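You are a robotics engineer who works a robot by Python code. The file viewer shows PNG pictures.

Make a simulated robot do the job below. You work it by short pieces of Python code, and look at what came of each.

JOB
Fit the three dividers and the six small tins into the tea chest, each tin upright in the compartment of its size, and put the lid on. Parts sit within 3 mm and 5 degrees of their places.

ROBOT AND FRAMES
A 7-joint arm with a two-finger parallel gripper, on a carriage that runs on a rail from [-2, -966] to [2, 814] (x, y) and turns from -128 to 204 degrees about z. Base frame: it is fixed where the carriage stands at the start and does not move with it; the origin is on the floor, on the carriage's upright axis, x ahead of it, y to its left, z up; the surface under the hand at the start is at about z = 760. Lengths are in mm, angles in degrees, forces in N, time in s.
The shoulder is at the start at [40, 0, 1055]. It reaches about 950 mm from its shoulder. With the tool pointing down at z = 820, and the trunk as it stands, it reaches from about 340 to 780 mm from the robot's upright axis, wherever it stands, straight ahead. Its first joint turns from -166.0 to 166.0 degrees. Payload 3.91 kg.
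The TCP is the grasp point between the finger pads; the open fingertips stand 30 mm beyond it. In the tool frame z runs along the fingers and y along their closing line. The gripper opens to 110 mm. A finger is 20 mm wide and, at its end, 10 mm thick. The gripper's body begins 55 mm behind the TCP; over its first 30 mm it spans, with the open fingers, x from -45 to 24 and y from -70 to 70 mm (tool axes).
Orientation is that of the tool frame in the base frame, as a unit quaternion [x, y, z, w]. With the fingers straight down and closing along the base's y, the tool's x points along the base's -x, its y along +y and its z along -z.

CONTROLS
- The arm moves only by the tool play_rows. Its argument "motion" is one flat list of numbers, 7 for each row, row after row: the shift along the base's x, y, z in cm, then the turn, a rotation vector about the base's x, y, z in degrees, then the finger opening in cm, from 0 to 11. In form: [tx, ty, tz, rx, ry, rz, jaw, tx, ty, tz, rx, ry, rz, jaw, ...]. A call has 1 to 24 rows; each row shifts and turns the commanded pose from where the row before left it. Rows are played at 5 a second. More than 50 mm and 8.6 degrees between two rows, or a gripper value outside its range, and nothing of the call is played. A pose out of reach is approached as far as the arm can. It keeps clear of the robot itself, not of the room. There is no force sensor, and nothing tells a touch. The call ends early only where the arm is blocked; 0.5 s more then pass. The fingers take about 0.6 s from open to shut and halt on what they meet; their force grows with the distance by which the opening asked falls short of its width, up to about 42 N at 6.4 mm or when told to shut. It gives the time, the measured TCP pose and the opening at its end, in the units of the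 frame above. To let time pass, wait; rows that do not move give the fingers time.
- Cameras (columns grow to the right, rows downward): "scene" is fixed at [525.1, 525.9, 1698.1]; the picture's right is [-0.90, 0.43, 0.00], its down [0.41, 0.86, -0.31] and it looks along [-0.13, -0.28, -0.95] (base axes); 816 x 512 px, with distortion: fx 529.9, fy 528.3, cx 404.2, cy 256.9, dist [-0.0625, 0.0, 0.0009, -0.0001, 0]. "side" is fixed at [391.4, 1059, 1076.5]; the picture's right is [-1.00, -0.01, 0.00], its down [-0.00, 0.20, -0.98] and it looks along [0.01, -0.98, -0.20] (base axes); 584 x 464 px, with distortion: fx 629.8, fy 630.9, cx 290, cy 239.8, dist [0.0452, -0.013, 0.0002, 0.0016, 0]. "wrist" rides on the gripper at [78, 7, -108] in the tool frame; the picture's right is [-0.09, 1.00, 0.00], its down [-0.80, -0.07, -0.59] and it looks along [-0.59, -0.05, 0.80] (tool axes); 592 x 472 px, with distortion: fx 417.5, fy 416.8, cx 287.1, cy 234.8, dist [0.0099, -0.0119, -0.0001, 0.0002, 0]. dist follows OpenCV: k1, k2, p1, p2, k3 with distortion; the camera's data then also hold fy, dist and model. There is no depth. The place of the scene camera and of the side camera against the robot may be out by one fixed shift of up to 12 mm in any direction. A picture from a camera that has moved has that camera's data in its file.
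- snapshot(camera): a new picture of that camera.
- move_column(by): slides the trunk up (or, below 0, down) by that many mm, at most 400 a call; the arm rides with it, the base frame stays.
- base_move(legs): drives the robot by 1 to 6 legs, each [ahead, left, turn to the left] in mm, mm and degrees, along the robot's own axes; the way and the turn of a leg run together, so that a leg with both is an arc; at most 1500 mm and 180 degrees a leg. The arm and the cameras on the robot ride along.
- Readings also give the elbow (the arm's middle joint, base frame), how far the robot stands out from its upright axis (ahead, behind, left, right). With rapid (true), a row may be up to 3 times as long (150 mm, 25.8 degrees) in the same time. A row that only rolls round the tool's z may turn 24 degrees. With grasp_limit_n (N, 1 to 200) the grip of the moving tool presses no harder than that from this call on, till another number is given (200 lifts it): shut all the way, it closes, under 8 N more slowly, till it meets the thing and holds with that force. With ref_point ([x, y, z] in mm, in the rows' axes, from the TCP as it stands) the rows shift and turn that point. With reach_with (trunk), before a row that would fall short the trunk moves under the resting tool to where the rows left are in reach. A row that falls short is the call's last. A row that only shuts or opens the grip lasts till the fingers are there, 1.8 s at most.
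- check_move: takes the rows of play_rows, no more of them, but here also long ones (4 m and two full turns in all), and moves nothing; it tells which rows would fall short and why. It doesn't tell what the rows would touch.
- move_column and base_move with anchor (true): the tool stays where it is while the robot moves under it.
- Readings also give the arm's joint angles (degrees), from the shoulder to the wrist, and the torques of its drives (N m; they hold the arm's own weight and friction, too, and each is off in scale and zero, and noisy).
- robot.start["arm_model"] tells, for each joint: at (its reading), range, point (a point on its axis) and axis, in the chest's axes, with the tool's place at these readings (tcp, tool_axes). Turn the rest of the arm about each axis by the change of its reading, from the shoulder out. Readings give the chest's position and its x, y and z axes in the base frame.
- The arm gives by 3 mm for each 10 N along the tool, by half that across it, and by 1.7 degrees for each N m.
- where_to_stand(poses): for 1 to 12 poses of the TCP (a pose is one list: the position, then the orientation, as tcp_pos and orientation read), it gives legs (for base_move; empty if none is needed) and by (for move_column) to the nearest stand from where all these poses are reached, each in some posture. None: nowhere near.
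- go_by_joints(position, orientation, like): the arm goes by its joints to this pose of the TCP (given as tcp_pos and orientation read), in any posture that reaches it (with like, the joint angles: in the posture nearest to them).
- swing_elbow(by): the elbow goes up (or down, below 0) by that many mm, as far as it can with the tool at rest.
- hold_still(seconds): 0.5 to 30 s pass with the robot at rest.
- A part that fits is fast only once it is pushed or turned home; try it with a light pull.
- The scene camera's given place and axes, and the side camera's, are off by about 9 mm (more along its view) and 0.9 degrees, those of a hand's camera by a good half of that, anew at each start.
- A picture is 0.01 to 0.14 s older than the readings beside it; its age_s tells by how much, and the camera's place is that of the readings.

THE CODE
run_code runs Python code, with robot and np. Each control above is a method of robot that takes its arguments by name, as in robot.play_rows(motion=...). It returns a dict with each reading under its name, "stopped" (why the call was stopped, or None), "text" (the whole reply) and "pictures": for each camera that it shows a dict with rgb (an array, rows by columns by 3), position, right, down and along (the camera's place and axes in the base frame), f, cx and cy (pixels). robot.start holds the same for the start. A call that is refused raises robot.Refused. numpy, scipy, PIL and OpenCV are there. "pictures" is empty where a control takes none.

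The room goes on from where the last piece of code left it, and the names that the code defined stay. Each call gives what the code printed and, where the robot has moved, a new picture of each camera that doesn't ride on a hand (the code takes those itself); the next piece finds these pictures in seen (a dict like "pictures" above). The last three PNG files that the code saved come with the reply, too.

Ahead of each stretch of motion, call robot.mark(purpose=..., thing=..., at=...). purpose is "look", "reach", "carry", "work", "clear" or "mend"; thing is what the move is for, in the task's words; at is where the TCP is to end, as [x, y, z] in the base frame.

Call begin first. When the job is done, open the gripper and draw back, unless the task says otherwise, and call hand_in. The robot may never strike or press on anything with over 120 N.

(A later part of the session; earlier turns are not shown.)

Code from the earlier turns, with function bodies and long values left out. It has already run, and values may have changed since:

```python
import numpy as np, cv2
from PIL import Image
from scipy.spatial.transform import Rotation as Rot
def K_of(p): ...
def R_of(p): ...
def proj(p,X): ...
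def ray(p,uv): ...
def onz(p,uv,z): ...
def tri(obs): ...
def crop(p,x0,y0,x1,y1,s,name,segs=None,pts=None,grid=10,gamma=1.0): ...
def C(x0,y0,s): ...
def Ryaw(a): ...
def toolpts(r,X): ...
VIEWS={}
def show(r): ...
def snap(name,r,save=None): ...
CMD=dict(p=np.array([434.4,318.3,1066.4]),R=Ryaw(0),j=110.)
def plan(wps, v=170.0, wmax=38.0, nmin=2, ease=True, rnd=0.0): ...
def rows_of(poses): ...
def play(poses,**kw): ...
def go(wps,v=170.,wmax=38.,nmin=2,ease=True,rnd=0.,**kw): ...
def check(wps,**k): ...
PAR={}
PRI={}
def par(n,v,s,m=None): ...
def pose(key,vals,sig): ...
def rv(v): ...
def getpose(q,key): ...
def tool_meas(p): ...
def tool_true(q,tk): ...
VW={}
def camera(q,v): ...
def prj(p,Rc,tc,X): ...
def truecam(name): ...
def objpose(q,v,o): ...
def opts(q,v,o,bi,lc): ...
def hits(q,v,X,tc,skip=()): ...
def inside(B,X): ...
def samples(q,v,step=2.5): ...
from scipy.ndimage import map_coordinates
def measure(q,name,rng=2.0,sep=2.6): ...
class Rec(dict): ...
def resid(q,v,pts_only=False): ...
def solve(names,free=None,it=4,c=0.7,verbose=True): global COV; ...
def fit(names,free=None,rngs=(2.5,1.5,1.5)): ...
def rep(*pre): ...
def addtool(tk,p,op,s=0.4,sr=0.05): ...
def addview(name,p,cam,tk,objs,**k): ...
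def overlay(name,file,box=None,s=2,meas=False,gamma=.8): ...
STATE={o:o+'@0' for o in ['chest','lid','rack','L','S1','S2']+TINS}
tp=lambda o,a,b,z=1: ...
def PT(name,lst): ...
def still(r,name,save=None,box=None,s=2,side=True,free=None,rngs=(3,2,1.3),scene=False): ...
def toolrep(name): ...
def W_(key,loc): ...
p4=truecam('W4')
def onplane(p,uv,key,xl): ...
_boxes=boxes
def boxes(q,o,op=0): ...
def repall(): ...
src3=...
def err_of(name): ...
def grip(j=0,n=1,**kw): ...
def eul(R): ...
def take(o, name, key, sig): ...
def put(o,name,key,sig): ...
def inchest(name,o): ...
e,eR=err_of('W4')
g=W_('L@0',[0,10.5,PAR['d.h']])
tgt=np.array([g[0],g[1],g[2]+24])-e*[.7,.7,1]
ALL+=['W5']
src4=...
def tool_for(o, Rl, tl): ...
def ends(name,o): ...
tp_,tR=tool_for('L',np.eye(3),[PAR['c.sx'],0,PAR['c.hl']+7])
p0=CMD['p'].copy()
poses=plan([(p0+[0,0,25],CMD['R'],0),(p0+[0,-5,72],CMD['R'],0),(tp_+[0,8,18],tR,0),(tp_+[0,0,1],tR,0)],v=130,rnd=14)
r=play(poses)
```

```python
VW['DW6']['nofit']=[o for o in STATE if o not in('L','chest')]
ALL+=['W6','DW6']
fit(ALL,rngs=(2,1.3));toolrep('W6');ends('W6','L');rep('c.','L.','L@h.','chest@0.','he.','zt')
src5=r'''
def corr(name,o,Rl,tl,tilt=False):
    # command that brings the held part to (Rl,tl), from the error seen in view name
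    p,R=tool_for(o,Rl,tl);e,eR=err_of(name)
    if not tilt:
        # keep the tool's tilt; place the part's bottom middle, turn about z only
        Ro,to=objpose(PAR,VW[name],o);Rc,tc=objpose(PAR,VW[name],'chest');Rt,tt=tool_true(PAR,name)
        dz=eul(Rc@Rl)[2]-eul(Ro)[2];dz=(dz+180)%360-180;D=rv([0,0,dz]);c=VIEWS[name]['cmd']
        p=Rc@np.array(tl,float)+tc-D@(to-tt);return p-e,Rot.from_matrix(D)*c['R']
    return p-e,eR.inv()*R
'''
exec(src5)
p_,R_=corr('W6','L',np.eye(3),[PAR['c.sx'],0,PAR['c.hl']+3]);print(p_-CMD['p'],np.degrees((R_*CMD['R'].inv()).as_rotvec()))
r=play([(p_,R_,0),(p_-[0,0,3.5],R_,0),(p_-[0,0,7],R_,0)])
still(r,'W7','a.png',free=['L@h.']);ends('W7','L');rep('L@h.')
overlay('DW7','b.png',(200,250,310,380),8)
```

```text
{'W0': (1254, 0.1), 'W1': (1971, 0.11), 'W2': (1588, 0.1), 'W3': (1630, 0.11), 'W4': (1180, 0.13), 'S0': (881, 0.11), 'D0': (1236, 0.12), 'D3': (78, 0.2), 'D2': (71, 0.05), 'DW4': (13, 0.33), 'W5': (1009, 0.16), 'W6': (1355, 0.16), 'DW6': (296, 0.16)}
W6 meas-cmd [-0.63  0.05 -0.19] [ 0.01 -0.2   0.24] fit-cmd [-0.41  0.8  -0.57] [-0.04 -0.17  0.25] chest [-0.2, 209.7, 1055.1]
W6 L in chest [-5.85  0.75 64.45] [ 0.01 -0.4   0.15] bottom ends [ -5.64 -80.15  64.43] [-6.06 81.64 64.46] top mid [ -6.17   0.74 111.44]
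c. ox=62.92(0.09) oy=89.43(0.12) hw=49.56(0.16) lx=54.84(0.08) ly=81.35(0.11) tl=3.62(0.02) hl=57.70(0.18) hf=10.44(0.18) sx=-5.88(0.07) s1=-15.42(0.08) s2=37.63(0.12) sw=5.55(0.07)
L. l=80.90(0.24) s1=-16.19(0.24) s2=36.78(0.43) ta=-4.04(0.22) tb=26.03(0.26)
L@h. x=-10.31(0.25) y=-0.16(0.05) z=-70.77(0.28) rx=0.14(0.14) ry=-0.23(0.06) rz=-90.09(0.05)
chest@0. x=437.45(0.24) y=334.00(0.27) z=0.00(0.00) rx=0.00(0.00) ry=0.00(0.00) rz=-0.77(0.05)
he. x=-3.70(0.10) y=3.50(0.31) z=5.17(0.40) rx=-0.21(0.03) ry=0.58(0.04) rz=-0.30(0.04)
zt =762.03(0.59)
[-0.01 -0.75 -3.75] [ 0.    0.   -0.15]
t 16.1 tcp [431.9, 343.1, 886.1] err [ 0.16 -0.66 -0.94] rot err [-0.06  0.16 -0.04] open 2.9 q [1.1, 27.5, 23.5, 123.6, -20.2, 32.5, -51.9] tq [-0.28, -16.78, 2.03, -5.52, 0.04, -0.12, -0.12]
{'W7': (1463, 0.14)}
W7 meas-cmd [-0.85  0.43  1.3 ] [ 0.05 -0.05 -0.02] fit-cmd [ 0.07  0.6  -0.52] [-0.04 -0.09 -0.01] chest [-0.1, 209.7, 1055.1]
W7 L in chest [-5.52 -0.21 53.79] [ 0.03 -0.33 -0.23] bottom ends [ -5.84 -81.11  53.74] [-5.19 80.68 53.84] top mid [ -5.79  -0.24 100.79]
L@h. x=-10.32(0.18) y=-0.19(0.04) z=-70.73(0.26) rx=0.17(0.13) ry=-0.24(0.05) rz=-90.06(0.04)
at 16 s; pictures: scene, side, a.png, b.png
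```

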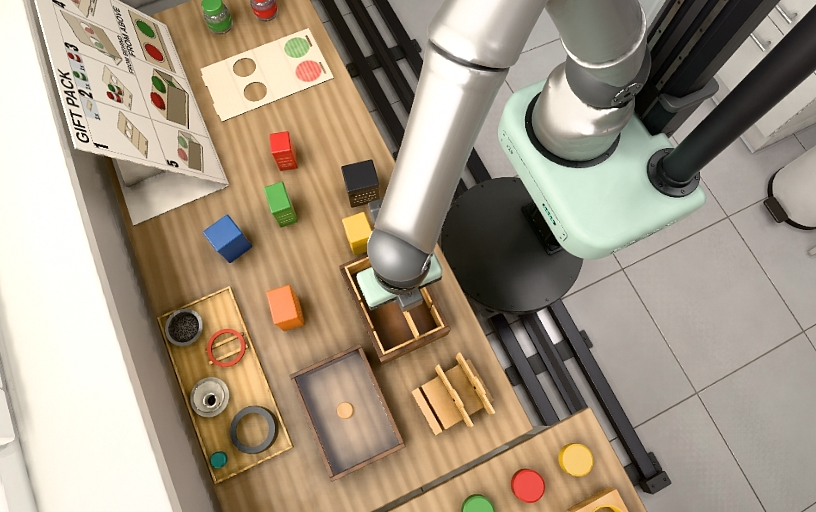

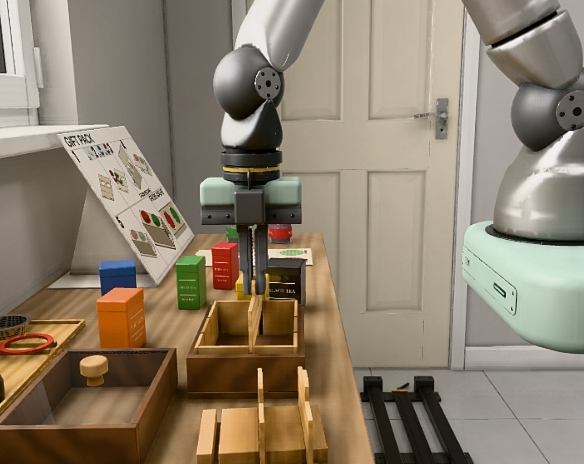

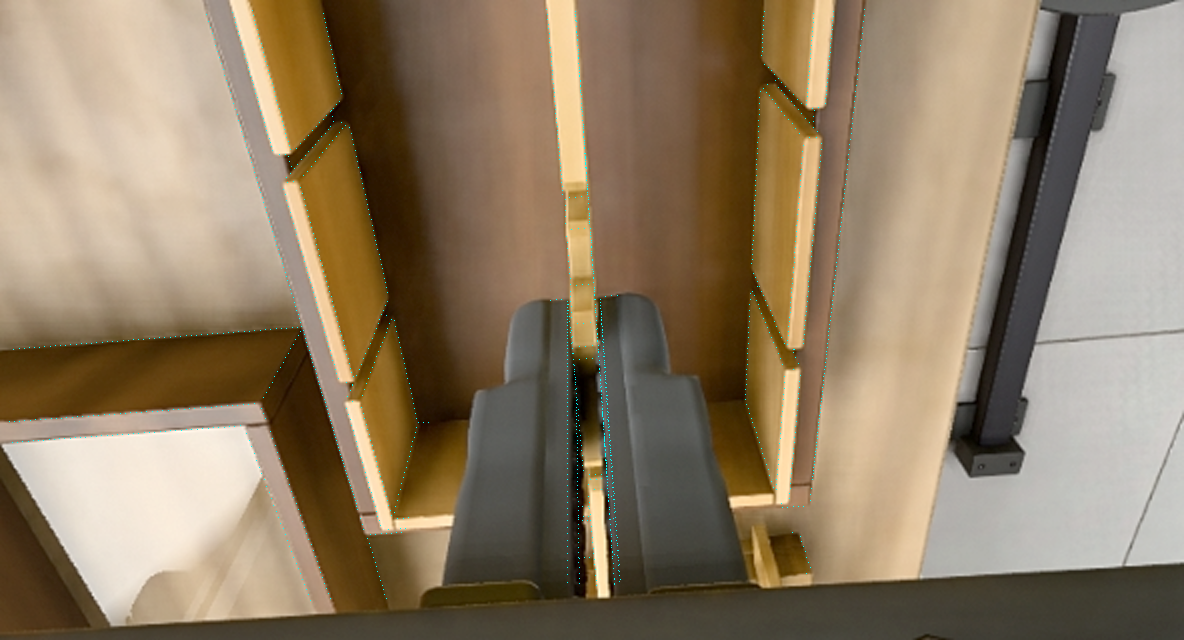

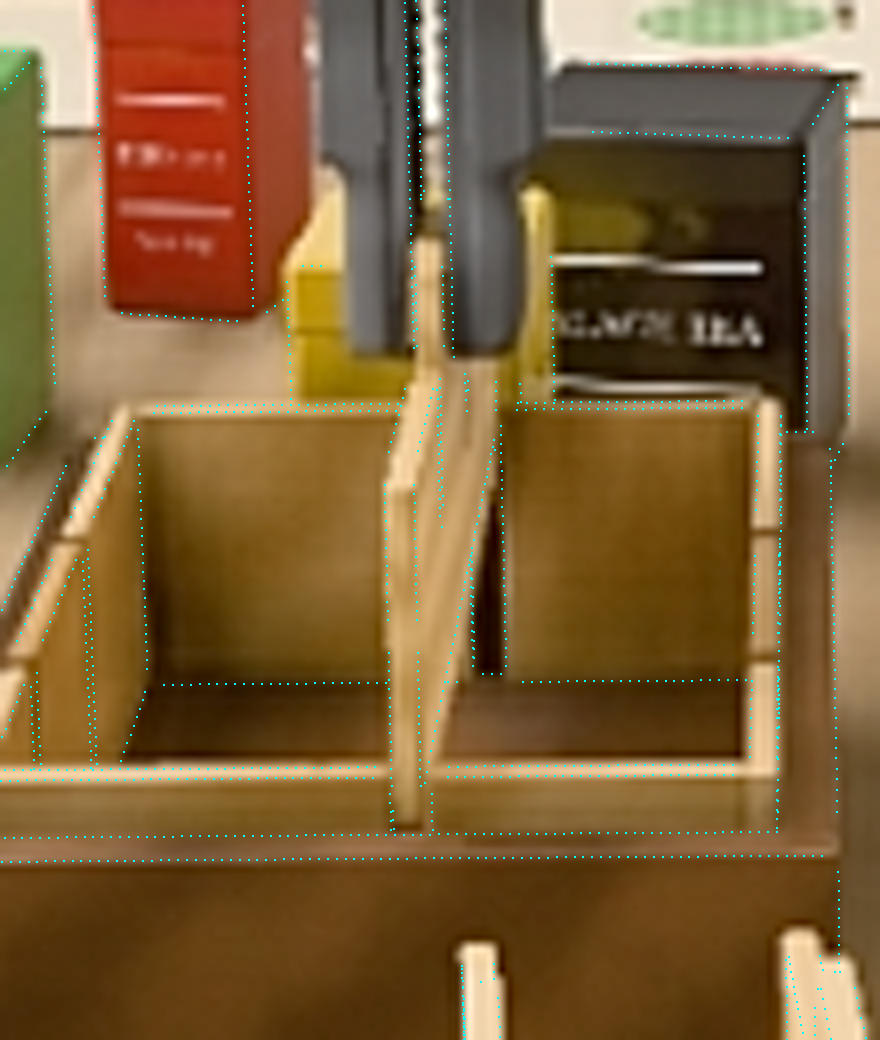

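```python
p_,R_=corr('W7','L',np.eye(3),[PAR['c.sx']+.1,0.05,PAR['c.hw']-4.5]);R_=Rot.from_euler('z',-.1,degrees=True)*R_;print(p_-CMD['p'])
p0=CMD['p'].copy()
r=play([(np.r_[p_[:2],(p0[2]+p_[2])/2+1],R_,0),(p_,R_,0)])
still(r,'W8',free=['L@h.']);ends('W8','L');rep('L@h.')
z=inchest('W8','L')[1][2]
if z<PAR['c.hw']-3.3:
    p_,R_=corr('W8','L',np.eye(3),[PAR['c.sx']+.1,0.05,PAR['c.hf']-0.3])
    r=go([(p_,R_,0)],v=45)
    still(r,'W9','a.png',free=['L@h.']);ends('W9','L');rep('L@h.')
    overlay('DW9','b.png',(200,270,310,400),8)
```

```text
[-0.3   0.27 -8.73]
t 16.8 tcp [432.4, 342.1, 880.7] err [ 0.96 -1.93  2.38] rot err [ 0.34  0.08 -0.17] open 3.3 q [1.1, 28.3, 23.2, 123.8, -20.6, 31.5, -51.7] tq [-2.93, -14.1, 3.59, -4.72, 0.37, -0.7, -0.04]
{'W8': (1377, 0.17)}
W8 meas-cmd [ 0.29 -1.21  2.58] [ 0.38 -0.03 -0.13] fit-cmd [ 0.47 -1.71  2.68] [ 0.49 -0.16 -0.16] chest [-0.5, 209.5, 1056.1]
W8 L in chest [-5.33 -1.59 48.18] [ 0.53 -0.41 -0.22] bottom ends [ -5.63 -82.48  47.43] [-5.03 79.3  48.92] top mid [-5.66 -2.02 95.17]
L@h. x=-10.32(0.22) y=-0.18(0.08) z=-70.72(0.28) rx=0.13(0.14) ry=-0.26(0.11) rz=-90.02(0.04)
at 17 s; pictures: scene, side
```

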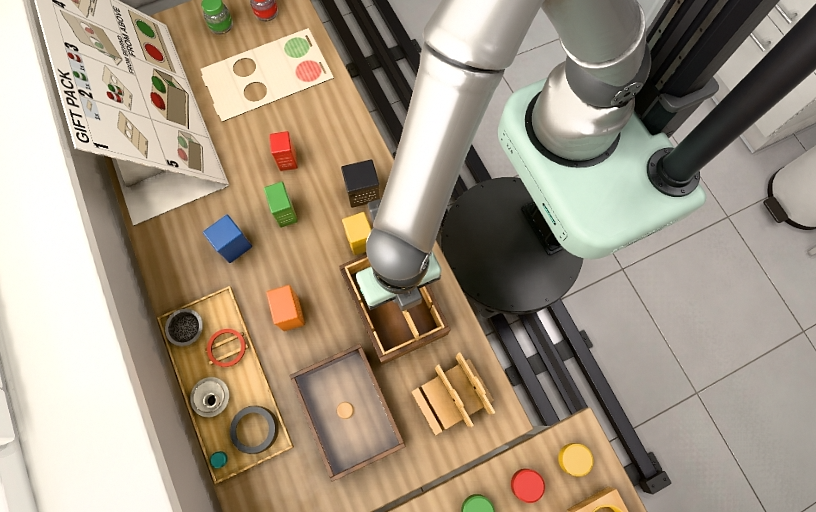

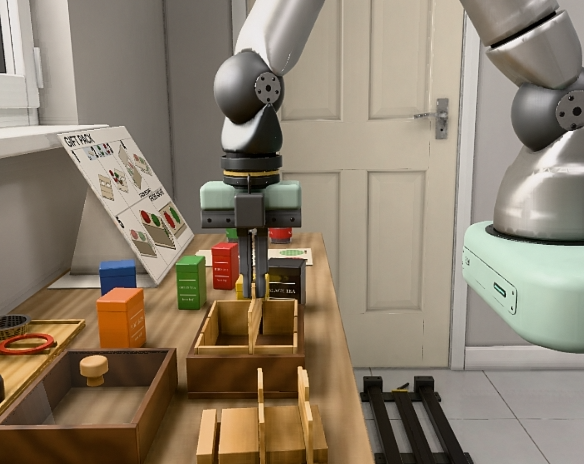

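```python
overlay('W8','a.png',s=2)
v=VW['DW8']['p'];im=np.hstack([cv2.resize(VW[n]['p']['rgb'][290:375,230:275],None,fx=12,fy=12,interpolation=cv2.INTER_CUBIC) for n in('DW7','DW8')]);Image.fromarray((255*(im/255.)**.7).astype(np.uint8)).save('b.png')
AM=robot.start['arm_model']
def jac(r):
    q=np.array(r['joint angles'])-AM['at'];R=np.eye(3);t=np.zeros(3);ax=[];pt=[]
    for a,p,d in zip(AM['axis'],AM['point'],q):
        a=R@np.array(a);p=R@np.array(p)+t;ax.append(a);pt.append(p);D=rv(a*d);R=D@R;t=D@(t-p)+p
    tcp=R@np.array(AM['tcp'])+t
    return np.array([np.r_[np.cross(a,(tcp-p)/1000),a] for a,p in zip(ax,pt)])
def wrench(r,r0):
    J=jac(r);d=np.array(r['joint torques'])-r0['joint torques'];w=1/np.array([.3,.4,.3,.2,.05,.06,.05])
    return np.linalg.lstsq(J*w[:,None],-d*w,rcond=None)[0]
print('wrench',wrench(VIEWS['W8']['r'],VIEWS['W7']['r']),wrench(VIEWS['W7']['r'],VIEWS['W6']['r']))
# did the chest move?
for n in('W7','W8'):
    k='chest@t'+n;pose(k,[PAR['chest@0.'+a] for a in('x','y','z','rx','ry','rz')],[3,3,1,.5,.5,1])
    addview('T'+n,VW[n]['p'],'wrist',n,dict(VW[n]['objs'],chest=k));addview('TD'+n,VW['D'+n]['p'],'side',n,dict(VW[n]['objs'],chest=k))
    sv=dict(PAR);fit(['T'+n,'TD'+n],free=[k,'n'+n+'.','L@h.']);rep(k+'.','n'+n+'.','L@h.');ends('T'+n,'L');PAR.update(sv)
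rep('chest@0.')
crop(seen['scene'],370,300,460,370,12,'c.png')
```

```text
wrench [ 0.1  -6.29  7.53  0.56  0.19  0.09] [ 1.05  1.4  -3.02 -0.55  0.18 -0.04]
{'TW7': (1451, 0.14), 'TDW7': (1082, 0.14)}
chest@tW7. x=437.41(0.07) y=334.14(0.10) z=0.02(0.10) rx=-0.00(0.06) ry=0.06(0.05) rz=-0.78(0.03)
nW7. x=1.00(0.08) y=0.29(0.11) z=-1.80(0.10) rx=-0.10(0.04) ry=0.01(0.04) rz=-0.01(0.03)
L@h. x=-10.31(0.18) y=-0.16(0.04) z=-70.71(0.26) rx=0.16(0.13) ry=-0.23(0.05) rz=-90.02(0.04)
TW7 L in chest [-5.55 -0.23 53.8 ] [ 0.02 -0.33 -0.2 ] bottom ends [ -5.83 -81.13  53.77] [-5.27 80.67 53.82] top mid [ -5.82  -0.24 100.79]
{'TW8': (1524, 0.16), 'TDW8': (1087, 0.14)}
chest@tW8. x=437.50(0.07) y=334.23(0.10) z=0.36(0.10) rx=-0.28(0.06) ry=0.07(0.05) rz=-0.79(0.03)
nW8. x=0.45(0.08) y=0.02(0.11) z=0.40(0.10) rx=-0.06(0.04) ry=-0.01(0.04) rz=-0.06(0.03)
L@h. x=-10.27(0.21) y=-0.19(0.04) z=-70.79(0.27) rx=0.14(0.14) ry=-0.28(0.05) rz=-89.94(0.03)
TW8 L in chest [-5.3  -1.7  48.06] [ 0.65 -0.39 -0.14] bottom ends [ -5.49 -82.59  47.15] [-5.1  79.19 48.97] top mid [-5.61 -2.23 95.05]
chest@0. x=437.45(0.00) y=334.00(0.00) z=0.00(0.00) rx=0.00(0.00) ry=0.00(0.00) rz=-0.77(0.00)
at 17 s; pictures: a.png, b.png, c.png
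```

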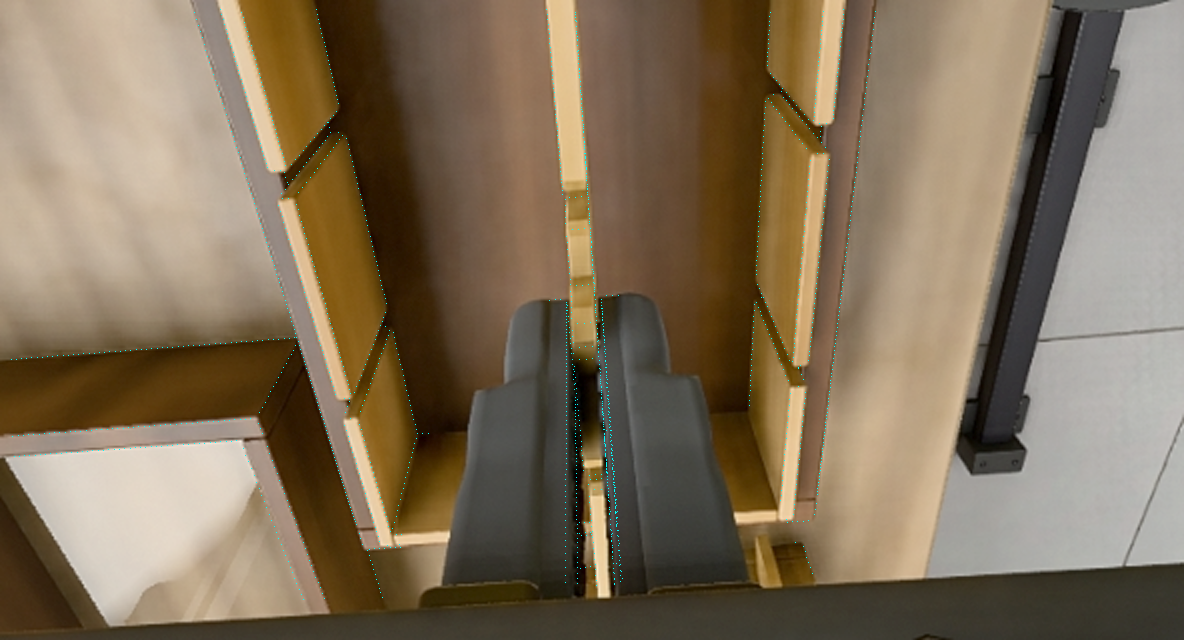

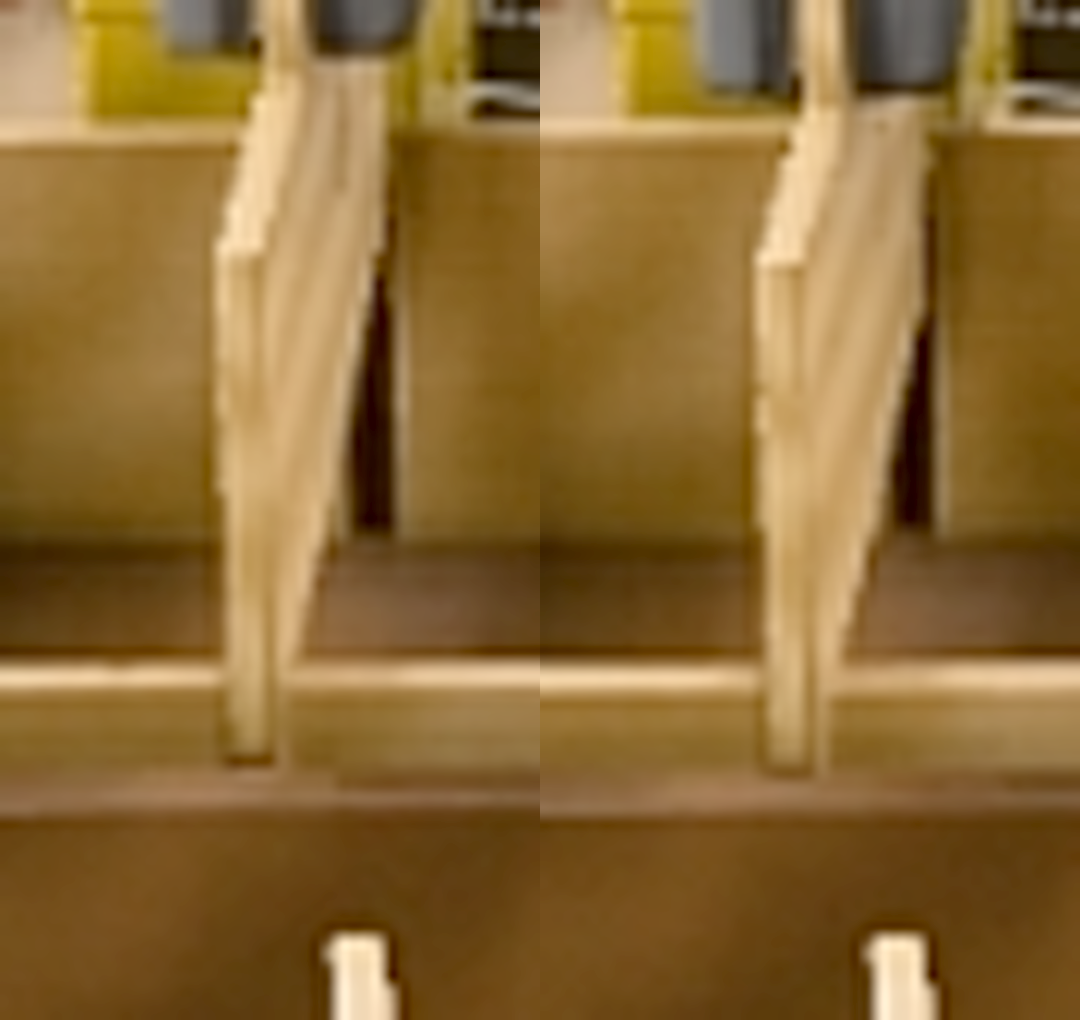

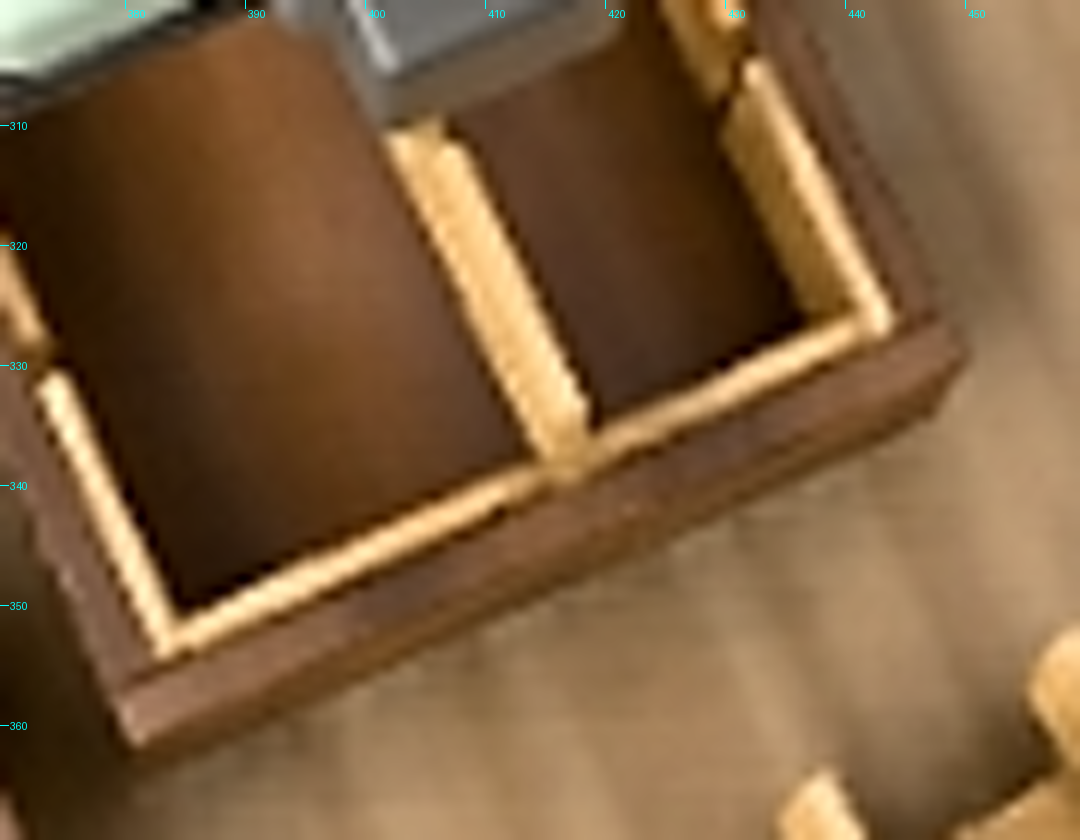

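```python
pd=truecam('DW7')
for n in('DW6','DW7','DW8'):
    R,t=objpose(PAR,VW[n],'L');print(n,proj(pd,[R@[0,PAR['L.l'],z]+t for z in(0,47)]))
print('chest',proj(pd,[W_('chest@0',[-6,PAR['c.ly'],z]) for z in(PAR['c.hl'],PAR['c.hw'])]))
im=np.hstack([cv2.resize(VW[n]['p']['rgb'][0:310,265:325],None,fx=4.5,fy=4.5,interpolation=cv2.INTER_CUBIC) for n in('W5','W6','W7','W8')]);Image.fromarray((255*(im/255.)**.8).astype(np.uint8)).save('a.png')
for n in('DW6','DW7','DW8'):
    print(n,[ (i,int(x)) for i,x in zip(range(296,360),VW[n]['p']['rgb'][296:360,249:252,1].mean(1))])
overlay('DW8','b.png',(225,280,285,365),14)
overlay('W6','c.png',(180,190,420,270),6)
```

```text
DW6 [[250.8  340.67]
 [249.95 298.38]]
DW7 [[250.31 349.81]
 [249.39 307.84]]
DW8 [[250.31 353.59]
 [249.48 311.68]]
chest [[250.86 346.6 ]
 [251.06 353.77]]
DW6 [(296, 182), (297, 182), (298, 193), (299, 192), (300, 199), (301, 192), (302, 140), (303, 143), (304, 149), (305, 152), (306, 157), (307, 161), (308, 159), (309, 156), (310, 152), (311, 147), (312, 141), (313, 133), (314, 134), (315, 138), (316, 145), (317, 153), (318, 159), (319, 163), (320, 162), (321, 157), (322, 152), (323, 149), (324, 139), (325, 130), (326, 126), (327, 127), (328, 129), (329, 128), (330, 134), (331, 138), (332, 140), (333, 144), (334, 148), (335, 140), (336, 136), (337, 136), (338, 132), (339, 130), (340, 127), (341, 123), (342, 119), (343, 72), (344, 58), (345, 83), (346, 78), (347, 78), (348, 77), (349, 78), (350, 78), (351, 78), (352, 76), (353, 76), (354, 81), (355, 86), (356, 92), (357, 56), (358, 43), (359, 45)]
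DW7 [(296, 107), (297, 104), (298, 128), (299, 122), (300, 151), (301, 165), (302, 145), (303, 164), (304, 167), (305, 178), (306, 187), (307, 200), (308, 199), (309, 198), (310, 197), (311, 147), (312, 128), (313, 134), (314, 139), (315, 143), (316, 146), (317, 148), (318, 148), (319, 144), (320, 138), (321, 132), (322, 126), (323, 126), (324, 128), (325, 134), (326, 142), (327, 149), (328, 153), (329, 156), (330, 154), (331, 149), (332, 145), (333, 141), (334, 134), (335, 130), (336, 128), (337, 130), (338, 131), (339, 132), (340, 138), (341, 144), (342, 145), (343, 145), (344, 144), (345, 141), (346, 136), (347, 125), (348, 121), (349, 112), (350, 100), (351, 92), (352, 75), (353, 36), (354, 85), (355, 83), (356, 88), (357, 56), (358, 44), (359, 46)]
DW8 [(296, 40), (297, 32), (298, 46), (299, 89), (300, 148), (301, 132), (302, 112), (303, 152), (304, 156), (305, 164), (306, 176), (307, 189), (308, 190), (309, 197), (310, 198), (311, 194), (312, 131), (313, 136), (314, 140), (315, 143), (316, 147), (317, 150), (318, 151), (319, 152), (320, 149), (321, 142), (322, 136), (323, 135), (324, 132), (325, 134), (326, 141), (327, 150), (328, 157), (329, 162), (330, 162), (331, 158), (332, 153), (333, 150), (334, 146), (335, 140), (336, 132), (337, 131), (338, 131), (339, 134), (340, 137), (341, 144), (342, 148), (343, 147), (344, 150), (345, 149), (346, 145), (347, 141), (348, 138), (349, 135), (350, 124), (351, 109), (352, 102), (353, 78), (354, 55), (355, 86), (356, 87), (357, 64), (358, 43), (359, 45)]
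at 17 s; pictures: a.png, b.png, c.png
```

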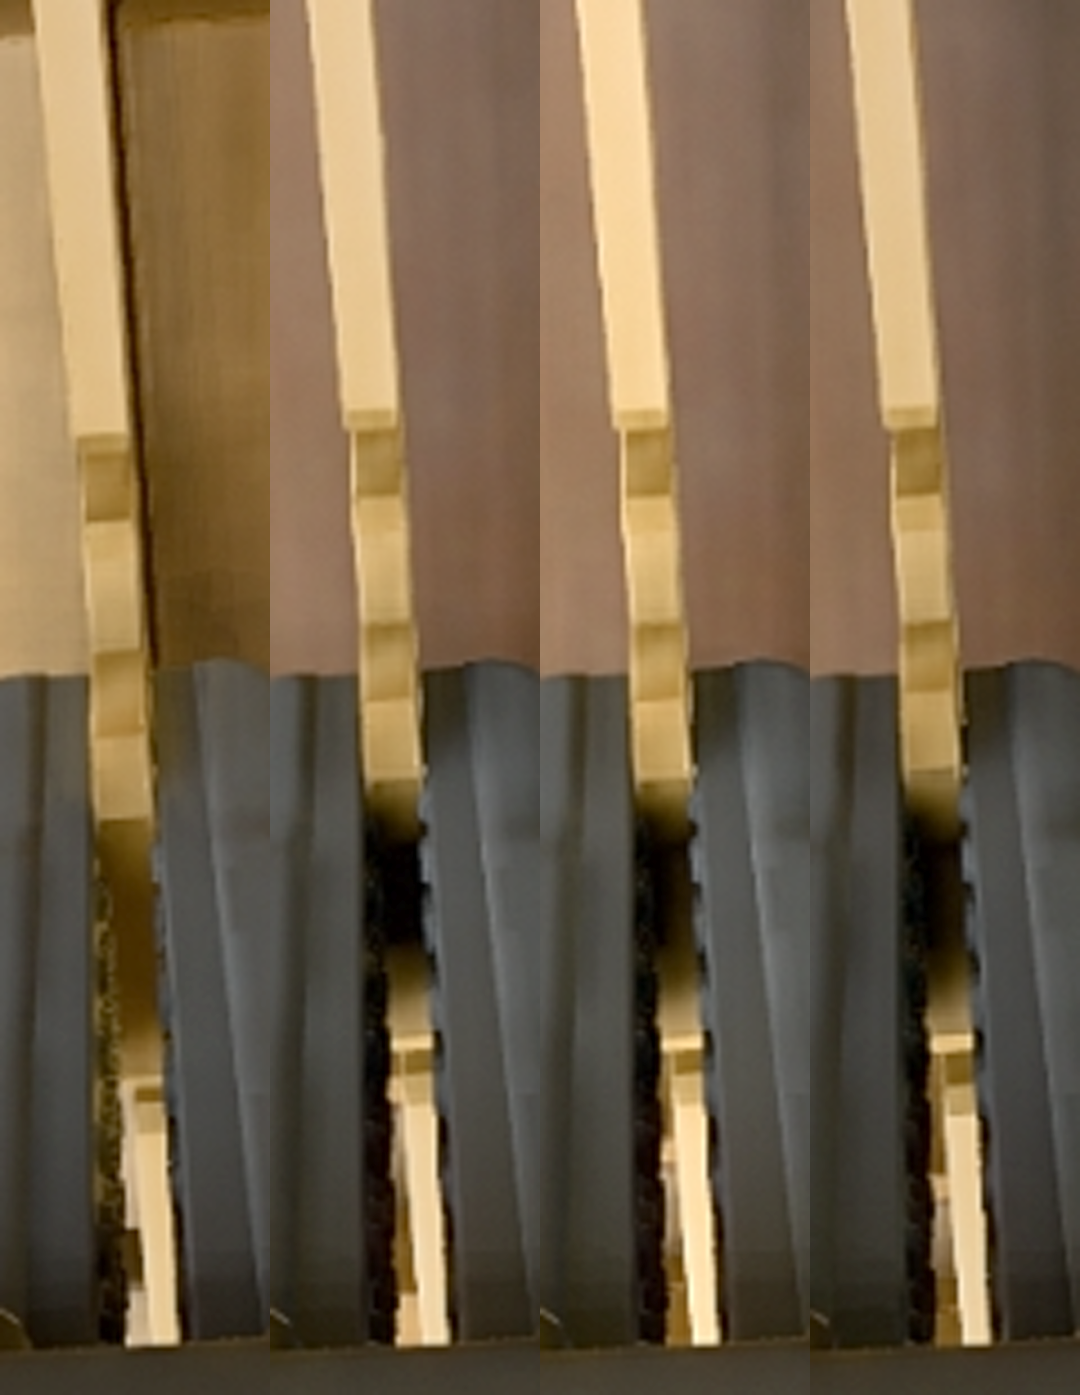

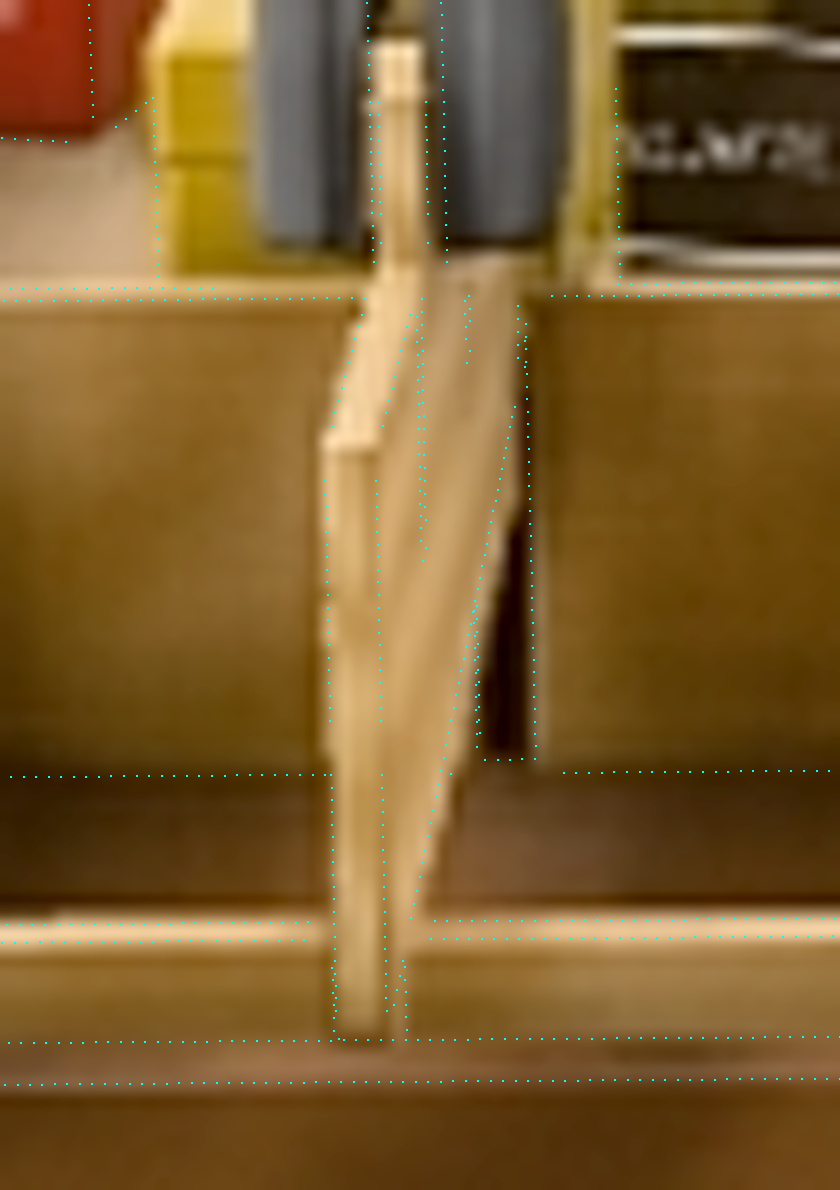

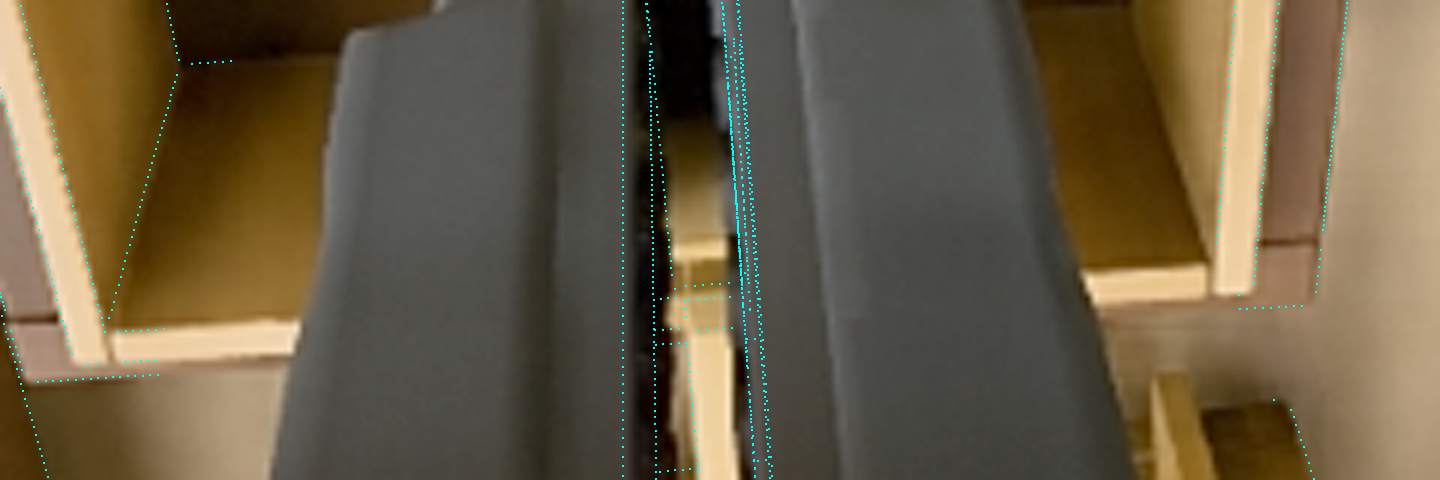

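```python
src6=r'''
par('d.c',1.5,1);par('d.tc',4,1)
def FL(q,k):
    H,h,c,th,tc=q['d.h'],q['d.sw']/2,q['d.c'],q['d.th'],q['d.tc'];s1,s2,a,b=q['L.s1'],q['L.s2'],q['L.ta'],q['L.tb']
    return {1:(s1-h-c,H),2:(s1-h,H-c),3:(s1+h,H-c),4:(a,H),5:(a,H+th-tc),6:(a+tc,H+th),7:(b-tc,H+th),8:(b,H+th-tc),9:(s2+h,H-c),10:(s2+h+c,H),
            'pt':(q['L.l'],H),'pb':(q['L.l'],0),'mt':(-q['L.l'],H),'mb':(-q['L.l'],0),'pbase':(b,H)}[k]
def FS(q,k):
    H,th,tc=q['d.h'],q['d.th'],q['d.tc'];a,b=q['S.ta'],q['S.tb']
    return {4:(a,H),5:(a,H+th-tc),6:(a+tc,H+th),7:(b-tc,H+th),8:(b,H+th-tc),'pt':(q['S.l'],H),'pb':(q['S.l'],0),'mt':(-q['S.l'],H),'mb':(-q['S.l'],0)}[k]
def fpt(q,v,o,k):
    y,z=(FL if o=='L' else FS)(q,k);R,t=objpose(q,v,o);return (R@[0,y,z]+t)[None]
if '_resid' not in globals(): _resid=resid
def resid(q,v):
    r=_resid(q,v)
    if v.get('lp'):
        Rc,tc=camera(q,v);r=np.r_[r,[(prj(v['p'],Rc,tc,fpt(q,v,o,k))[0,1]-m)/s for o,k,m,s in v['lp']]]
    return r
def profile(name,o,v0=2,v1=295):
    v=VW[name];Rc,tc=camera(PAR,v);R,t=objpose(PAR,v,o)
    uv=prj(v['p'],Rc,tc,np.array([R@[0,y,PAR['d.h']+6]+t for y in np.linspace(-60,80,30)]));i=np.argsort(uv[:,1]);vs=np.arange(v0,v1,.1);us=np.interp(vs,uv[i,1],uv[i,0])
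    pr=np.mean([np.stack([map_coordinates(v['p']['rgb'][...,c].astype(float),[vs-du*.08,us+du],order=3) for c in range(3)],-1) for du in np.arange(-2.5,2.6,1)],0)
    g=(pr[14:]-pr[:-14]).mean(1);vv=vs[7:-7]
    from scipy.signal import find_peaks
    pk=find_peaks(np.abs(g),height=7,distance=12)[0]
    return [(round(float(vv[k]),1),int(g[k])) for k in pk]
def fpred(name,o,ks):
    v=VW[name];Rc,tc=camera(PAR,v);return {k:round(float(prj(v['p'],Rc,tc,fpt(PAR,v,o,k))[0,1]),1) for k in ks}
'''
exec(src6)
for n in('W4','W5','W6','W7','W8'):
    print(n,fpred(n,'L',list(range(1,11))+['pt']));print('  ',profile(n,'L'))
im=np.hstack([cv2.resize(VW[n]['p']['rgb'][262:335,240:270],None,fx=12,fy=12,interpolation=cv2.INTER_CUBIC) for n in('DW6','DW7','DW8')]);Image.fromarray((255*(im/255.)**.8).astype(np.uint8)).save('b.png')
for n in('DW6','DW7','DW8'):
    print(n,fpred(n,'L',[6,7,8,'pbase','pt','pb','mt','mb']));print([ (i,int(x)) for i,x in zip(range(266,304),VW[n]['p']['rgb'][266:304,252:255,1].mean(1))])
```

```text
W4 {1: 58.2, 2: 61.4, 3: 75.3, 4: 101.4, 5: 114.4, 6: 129.0, 7: 181.8, 8: 185.5, 9: 193.8, 10: 198.2, 'pt': 264.4}
   [(58.8, -41), (61.0, 8), (62.9, -44), (67.1, 7), (74.5, -9), (76.4, 56), (83.4, 15), (101.3, -47), (103.2, 7), (105.1, 11), (112.2, -7), (114.3, 33), (129.0, -10), (181.7, 20), (184.0, 13), (185.5, -93), (187.1, 14), (192.9, -10), (194.5, 86), (196.1, -12), (200.5, 41), (264.5, -33), (285.3, -8), (287.4, -8), (290.0, -35)]
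W5 {1: 95.4, 2: 98.6, 3: 114.2, 4: 143.9, 5: 163.3, 6: 181.2, 7: 238.8, 8: 241.0, 9: 243.6, 10: 248.8, 'pt': 317.6}
   [(95.7, -47), (100.0, -22), (102.2, 8), (115.4, 53), (143.9, -32), (148.5, 9), (151.4, 7), (160.7, -10), (163.1, 20), (181.2, -42), (195.8, -9), (230.9, 13), (238.5, 33), (240.9, -38), (244.4, 43), (251.4, 24), (258.7, -13), (260.5, 8)]
W6 {1: 93.4, 2: 96.6, 3: 112.3, 4: 142.0, 5: 161.2, 6: 179.0, 7: 236.9, 8: 239.1, 9: 242.0, 10: 247.3, 'pt': 316.3}
   [(90.5, -38), (95.0, -36), (98.3, 8), (107.9, -7), (110.0, 38), (134.4, -8), (137.9, -29), (140.1, 8), (142.4, 13), (145.2, 8), (155.2, 31), (172.6, -41), (176.3, -13), (178.5, -9), (182.1, -7), (220.6, 19), (225.4, 9), (227.0, 8), (229.9, 50), (232.6, -96), (238.1, 54), (245.1, 34), (247.7, 9), (261.8, 9), (276.7, -11), (292.7, 7)]
W7 {1: 93.4, 2: 96.6, 3: 112.3, 4: 142.0, 5: 161.2, 6: 179.0, 7: 236.9, 8: 239.1, 9: 242.0, 10: 247.3, 'pt': 316.3}
   [(90.6, -40), (95.0, -47), (97.3, 10), (107.9, -9), (110.0, 45), (117.7, 9), (134.4, -8), (137.9, -32), (140.2, 9), (142.5, 12), (145.1, 7), (155.2, 33), (172.6, -39), (176.3, -16), (221.0, 16), (225.3, 11), (227.1, 10), (230.0, 53), (232.6, -106), (238.2, 61), (245.1, 36), (247.7, 10), (261.8, 8), (276.8, -12), (291.6, 7)]
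W8 {1: 93.4, 2: 96.6, 3: 112.3, 4: 142.0, 5: 161.2, 6: 179.0, 7: 236.9, 8: 239.1, 9: 242.0, 10: 247.3, 'pt': 316.3}
   [(90.0, -34), (94.6, -42), (107.7, -9), (109.8, 46), (117.5, 19), (137.6, -36), (139.9, 7), (142.3, 12), (153.3, 28), (170.2, -39), (175.1, -13), (178.4, -10), (220.4, 11), (223.3, 14), (225.3, 11), (228.0, -7), (229.5, 79), (233.1, -93), (235.0, 7), (240.7, 55), (247.4, 60), (258.9, -9), (269.2, 10), (283.9, -13)]
DW6 {6: 262.7, 7: 267.5, 8: 271.8, 'pbase': 283.9, 'pt': 298.6, 'pb': 340.7, 'mt': 260.7, 'mb': 295.2}
[(266, 43), (267, 50), (268, 50), (269, 48), (270, 74), (271, 162), (272, 192), (273, 188), (274, 187), (275, 171), (276, 155), (277, 163), (278, 169), (279, 172), (280, 170), (281, 164), (282, 155), (283, 145), (284, 136), (285, 132), (286, 129), (287, 179), (288, 187), (289, 187), (290, 187), (291, 185), (292, 184), (293, 181), (294, 175), (295, 169), (296, 165), (297, 160), (298, 155), (299, 153), (300, 149), (301, 146), (302, 140), (303, 141)]
DW7 {6: 271.3, 7: 276.4, 8: 280.7, 'pbase': 292.7, 'pt': 308.0, 'pb': 349.8, 'mt': 268.5, 'mb': 302.7}
[(266, 53), (267, 106), (268, 121), (269, 91), (270, 96), (271, 111), (272, 95), (273, 102), (274, 118), (275, 98), (276, 53), (277, 61), (278, 59), (279, 73), (280, 159), (281, 184), (282, 180), (283, 180), (284, 164), (285, 148), (286, 158), (287, 164), (288, 166), (289, 164), (290, 156), (291, 146), (292, 134), (293, 131), (294, 128), (295, 128), (296, 157), (297, 165), (298, 180), (299, 177), (300, 175), (301, 173), (302, 165), (303, 162)]
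DW8 {6: 275.5, 7: 280.5, 8: 284.8, 'pbase': 296.7, 'pt': 311.9, 'pb': 353.6, 'mt': 272.8, 'mb': 307.0}
[(266, 61), (267, 104), (268, 110), (269, 90), (270, 103), (271, 114), (272, 114), (273, 122), (274, 146), (275, 143), (276, 125), (277, 117), (278, 141), (279, 92), (280, 69), (281, 71), (282, 66), (283, 197), (284, 186), (285, 182), (286, 186), (287, 141), (288, 148), (289, 157), (290, 163), (291, 167), (292, 166), (293, 159), (294, 148), (295, 138), (296, 133), (297, 130), (298, 133), (299, 173), (300, 176), (301, 180), (302, 179), (303, 175)]
at 17 s; pictures: b.png
```

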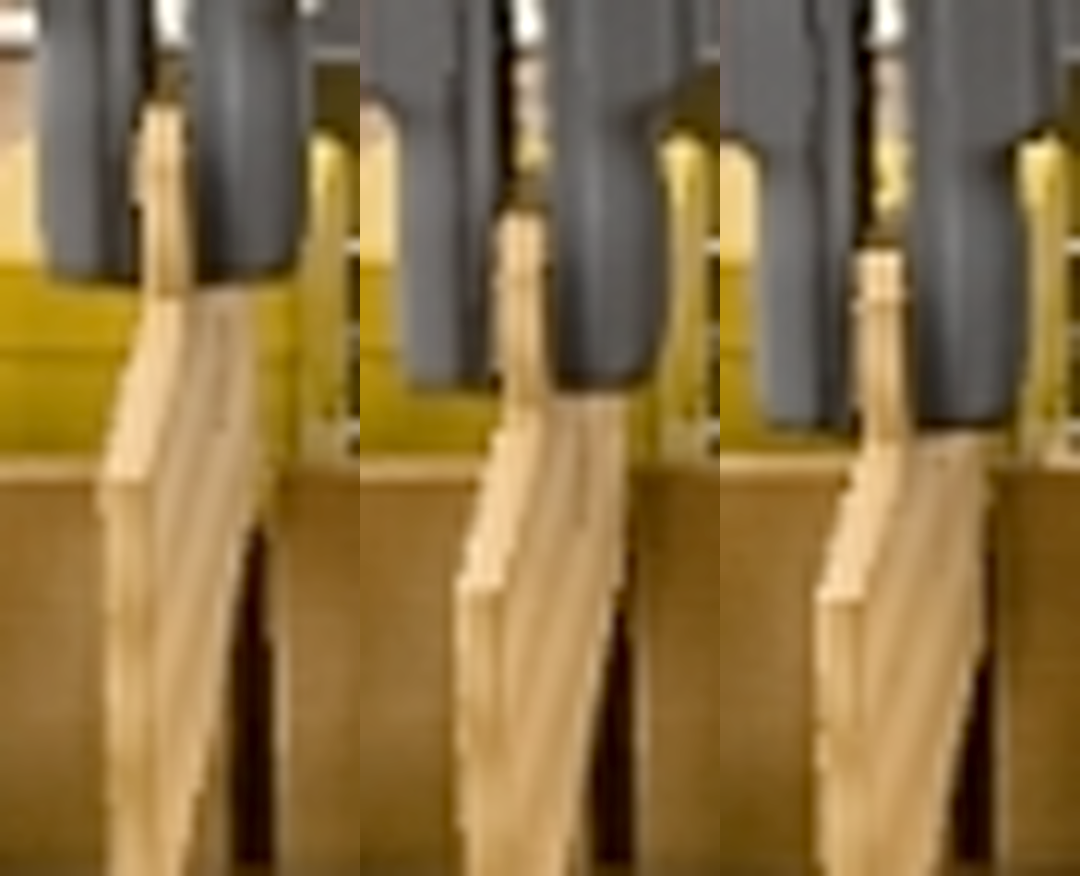

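```python
par('d.cz',2,1.5);par('d.c',2,1.5)
def FL(q,k):
    H,h,c,cz,th,tc=q['d.h'],q['d.sw']/2,q['d.c'],q['d.cz'],q['d.th'],q['d.tc'];s1,s2,a,b=q['L.s1'],q['L.s2'],q['L.ta'],q['L.tb']
    return {1:(s1-h-c,H),2:(s1-h,H-cz),3:(s1+h,H-cz),4:(a,H),5:(a,H+th-tc),6:(a+tc,H+th),7:(b-tc,H+th),8:(b,H+th-tc),9:(s2+h,H-cz),10:(s2+h+c,H),
            'pt':(q['L.l'],H),'pb':(q['L.l'],0),'mt':(-q['L.l'],H),'mb':(-q['L.l'],0),'pbase':(b,H)}[k]
LP={'W4':[58.8,62.9,76.4,101.3,114.3,129.0,181.7,185.5,194.5,200.5],'W5':[95.7,100.0,115.4,143.9,163.1,181.2,238.5,240.9,244.4,251.4],
'W6':[90.5,95.0,110.0,137.9,155.2,172.6,229.9,232.6,238.1,245.1],'W7':[90.6,95.0,110.0,137.9,155.2,172.6,230.0,232.6,238.2,245.1],'W8':[90.0,94.6,109.8,137.6,153.3,170.2,229.5,233.1,240.7,247.4]}
for n,l in LP.items(): VW[n]['lp']=[('L',i+1,m,.25) for i,m in enumerate(l)]
VW['W4']['lp'].append(('L','pt',264.5,.25))
VW['DW6']['lp']=[('L','pt',301.6,.35),('L','pb',342.6,.7),('L','pbase',286.5,.5)]
VW['DW7']['lp']=[('L','pt',310.7,.35),('L','pbase',295.5,.5)]
VW['DW8']['lp']=[('L','pt',311.6,.35),('L','pbase',298.5,.5)]
# cross edges of the dividers are measured by the profile, not by the box edges
if '_measure' not in globals(): _measure=measure
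def measure(q,name,rng=2.0,sep=2.6):
    _measure(q,name,rng,sep)
    for m in VW[name]['M']:
        if m['o']=='L':
            k=~((m['lc'][:,0]>0)&(m['lc'][:,0]<1)&~(((m['bi']==1)&(m['lc'][:,1]==0))|((m['bi']==3)&(m['lc'][:,1]==1))|(m['bi']==0)))
            for a in('bi','lc','n','uv','w'): m[a]=m[a][k]
loose=[3,.5,5,3,.5,.5]
pose('L@h',[-10.2,-.15,-75.5,0,-.2,-90],loose);pose('L@h8',[-8,-.15,-75.5,2.5,-.2,-90],loose)
for n in('W8','DW8'): VW[n]['objs']['L']='L@h8'
for n in('DW7','DW8'): VW[n]['nofit']=[o for o in STATE if o not in('L','chest')]
ALL=['W0','W1','W2','W3','W4','S0','D0','D3','D2','DW4','W5','W6','DW6','W7','DW7','W8','DW8']
for n in('W6','W7','W8','DW6','DW7','DW8'): VW[n]['M']=[m for m in VW[n].get('M',[]) if m['o']!='L']
solve(['W6','W7','W8','DW6','DW7','DW8'],free=['L@h'],c=5)
fit(ALL,rngs=(2,1.5,1.2))
rep('c.','L.','d.','S.','L@0.','L@h.','L@h8.','he.','zt','f.')
for n in('W6','W7','W8'): ends(n,'L');toolrep(n)
for n in ALL:
    if VW[n].get('lp'): print(n,np.array([fpred(n,o,[k])[k]-m for o,k,m,s in VW[n]['lp']]))
overlay('DW8','b.png',(225,270,285,365),12,True)
```

```text
{'W6': (1107, 0.15), 'W7': (1230, 0.14), 'W8': (1228, 0.17), 'DW6': (260, 0.16), 'DW7': (2, 1.14), 'DW8': (2, 1.17)}
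{'W0': (1254, 0.1), 'W1': (1962, 0.11), 'W2': (1572, 0.1), 'W3': (1593, 0.11), 'W4': (1090, 0.12), 'S0': (874, 0.11), 'D0': (1259, 0.12), 'D3': (78, 0.14), 'D2': (67, 0.05), 'DW4': (21, 0.3), 'W5': (1034, 0.17), 'W6': (1187, 0.11), 'DW6': (329, 0.16), 'W7': (1297, 0.11), 'DW7': (315, 0.12), 'W8': (1463, 0.11), 'DW8': (317, 0.19)}
c. ox=63.08(0.09) oy=89.55(0.12) hw=48.66(0.12) lx=54.73(0.08) ly=81.24(0.11) tl=3.57(0.02) hl=57.46(0.15) hf=10.00(0.15) sx=-5.86(0.07) s1=-15.32(0.07) s2=37.70(0.09) sw=5.55(0.05)
L. l=80.87(0.17) s1=-15.54(0.14) s2=37.59(0.15) ta=-4.04(0.14) tb=26.00(0.16)
d. t=3.89(0.02) h=46.89(0.32) sw=5.00(0.05) th=18.11(0.07) z=6.00(0.00) c=2.00(0.05) tc=4.04(0.04) cz=2.00(0.10)
S. l=54.43(0.13) s=5.96(0.14) ta=-8.90(0.13) tb=21.01(0.15)
L@0. x=457.53(0.23) y=524.02(0.41) z=8.12(0.35) rx=-0.01(0.08) ry=-0.03(0.09) rz=3.69(0.05)
L@h. x=-8.88(0.35) y=0.01(0.13) z=-76.44(0.66) rx=1.21(0.15) ry=0.21(0.16) rz=-90.00(0.05)
L@h8. x=-6.95(0.39) y=-0.35(0.06) z=-76.39(0.67) rx=3.55(0.19) ry=-0.24(0.06) rz=-89.92(0.06)
he. x=-3.76(0.08) y=2.89(0.37) z=6.07(0.44) rx=-0.21(0.03) ry=0.59(0.03) rz=-0.32(0.03)
zt =761.76(0.63)
f. o=1.11(0.04) xa=-9.82(0.26) xb=9.81(0.25) z=29.96(0.49)
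W6 L in chest [-6.06  2.22 59.34] [1.08 0.07 0.21] bottom ends [ -5.76 -78.63  57.81] [-6.36 83.07 60.86] top mid [ -5.99   1.33 106.33]
W6 meas-cmd [-0.63  0.05 -0.19] [ 0.01 -0.2   0.24] fit-cmd [-0.52  0.82 -0.27] [-0.03 -0.13  0.25] chest [-0.2, 209.7, 1055.1]
W7 L in chest [-5.75  1.29 48.64] [ 1.07  0.16 -0.2 ] bottom ends [ -6.04 -79.56  47.13] [-5.46 82.14 50.16] top mid [-5.62  0.41 95.63]
W7 meas-cmd [-0.85  0.43  1.3 ] [ 0.05 -0.05 -0.02] fit-cmd [-0.04  0.65 -0.22] [-0.04 -0.05 -0.01] chest [-0.1, 209.7, 1055.1]
W8 L in chest [-5.18  1.89 43.11] [ 3.95 -0.35 -0.15] bottom ends [ -5.36 -78.78  37.54] [-5.   82.56 48.68] top mid [-5.47 -1.34 90.  ]
W8 meas-cmd [ 0.29 -1.21  2.58] [ 0.38 -0.03 -0.13] fit-cmd [ 0.36 -1.66  2.99] [ 0.5  -0.12 -0.16] chest [-0.5, 209.5, 1056.1]
W4 [-0.2  0.   0.   0.   0.   0.   0.  -0.1  0.2  0.1  0. ]
W5 [ 0.1  0.   0.  -0.1  0.   0.   0.1 -0.1  0.   0. ]
W6 [ 0.1  0.   0.  -0.1  0.   0.   0.   0.1  0.1 -0.1]
DW6 [-0.4  1.1  0.7]
W7 [ 0.   0.   0.  -0.1  0.   0.  -0.1  0.1  0.  -0.1]
DW7 [0.  0.4]
W8 [-0.1  0.   0.   0.   0.   0.2  0.  -0.1 -0.1  0.1]
DW8 [-0.1  0.6]
at 17 s; pictures: b.png
```

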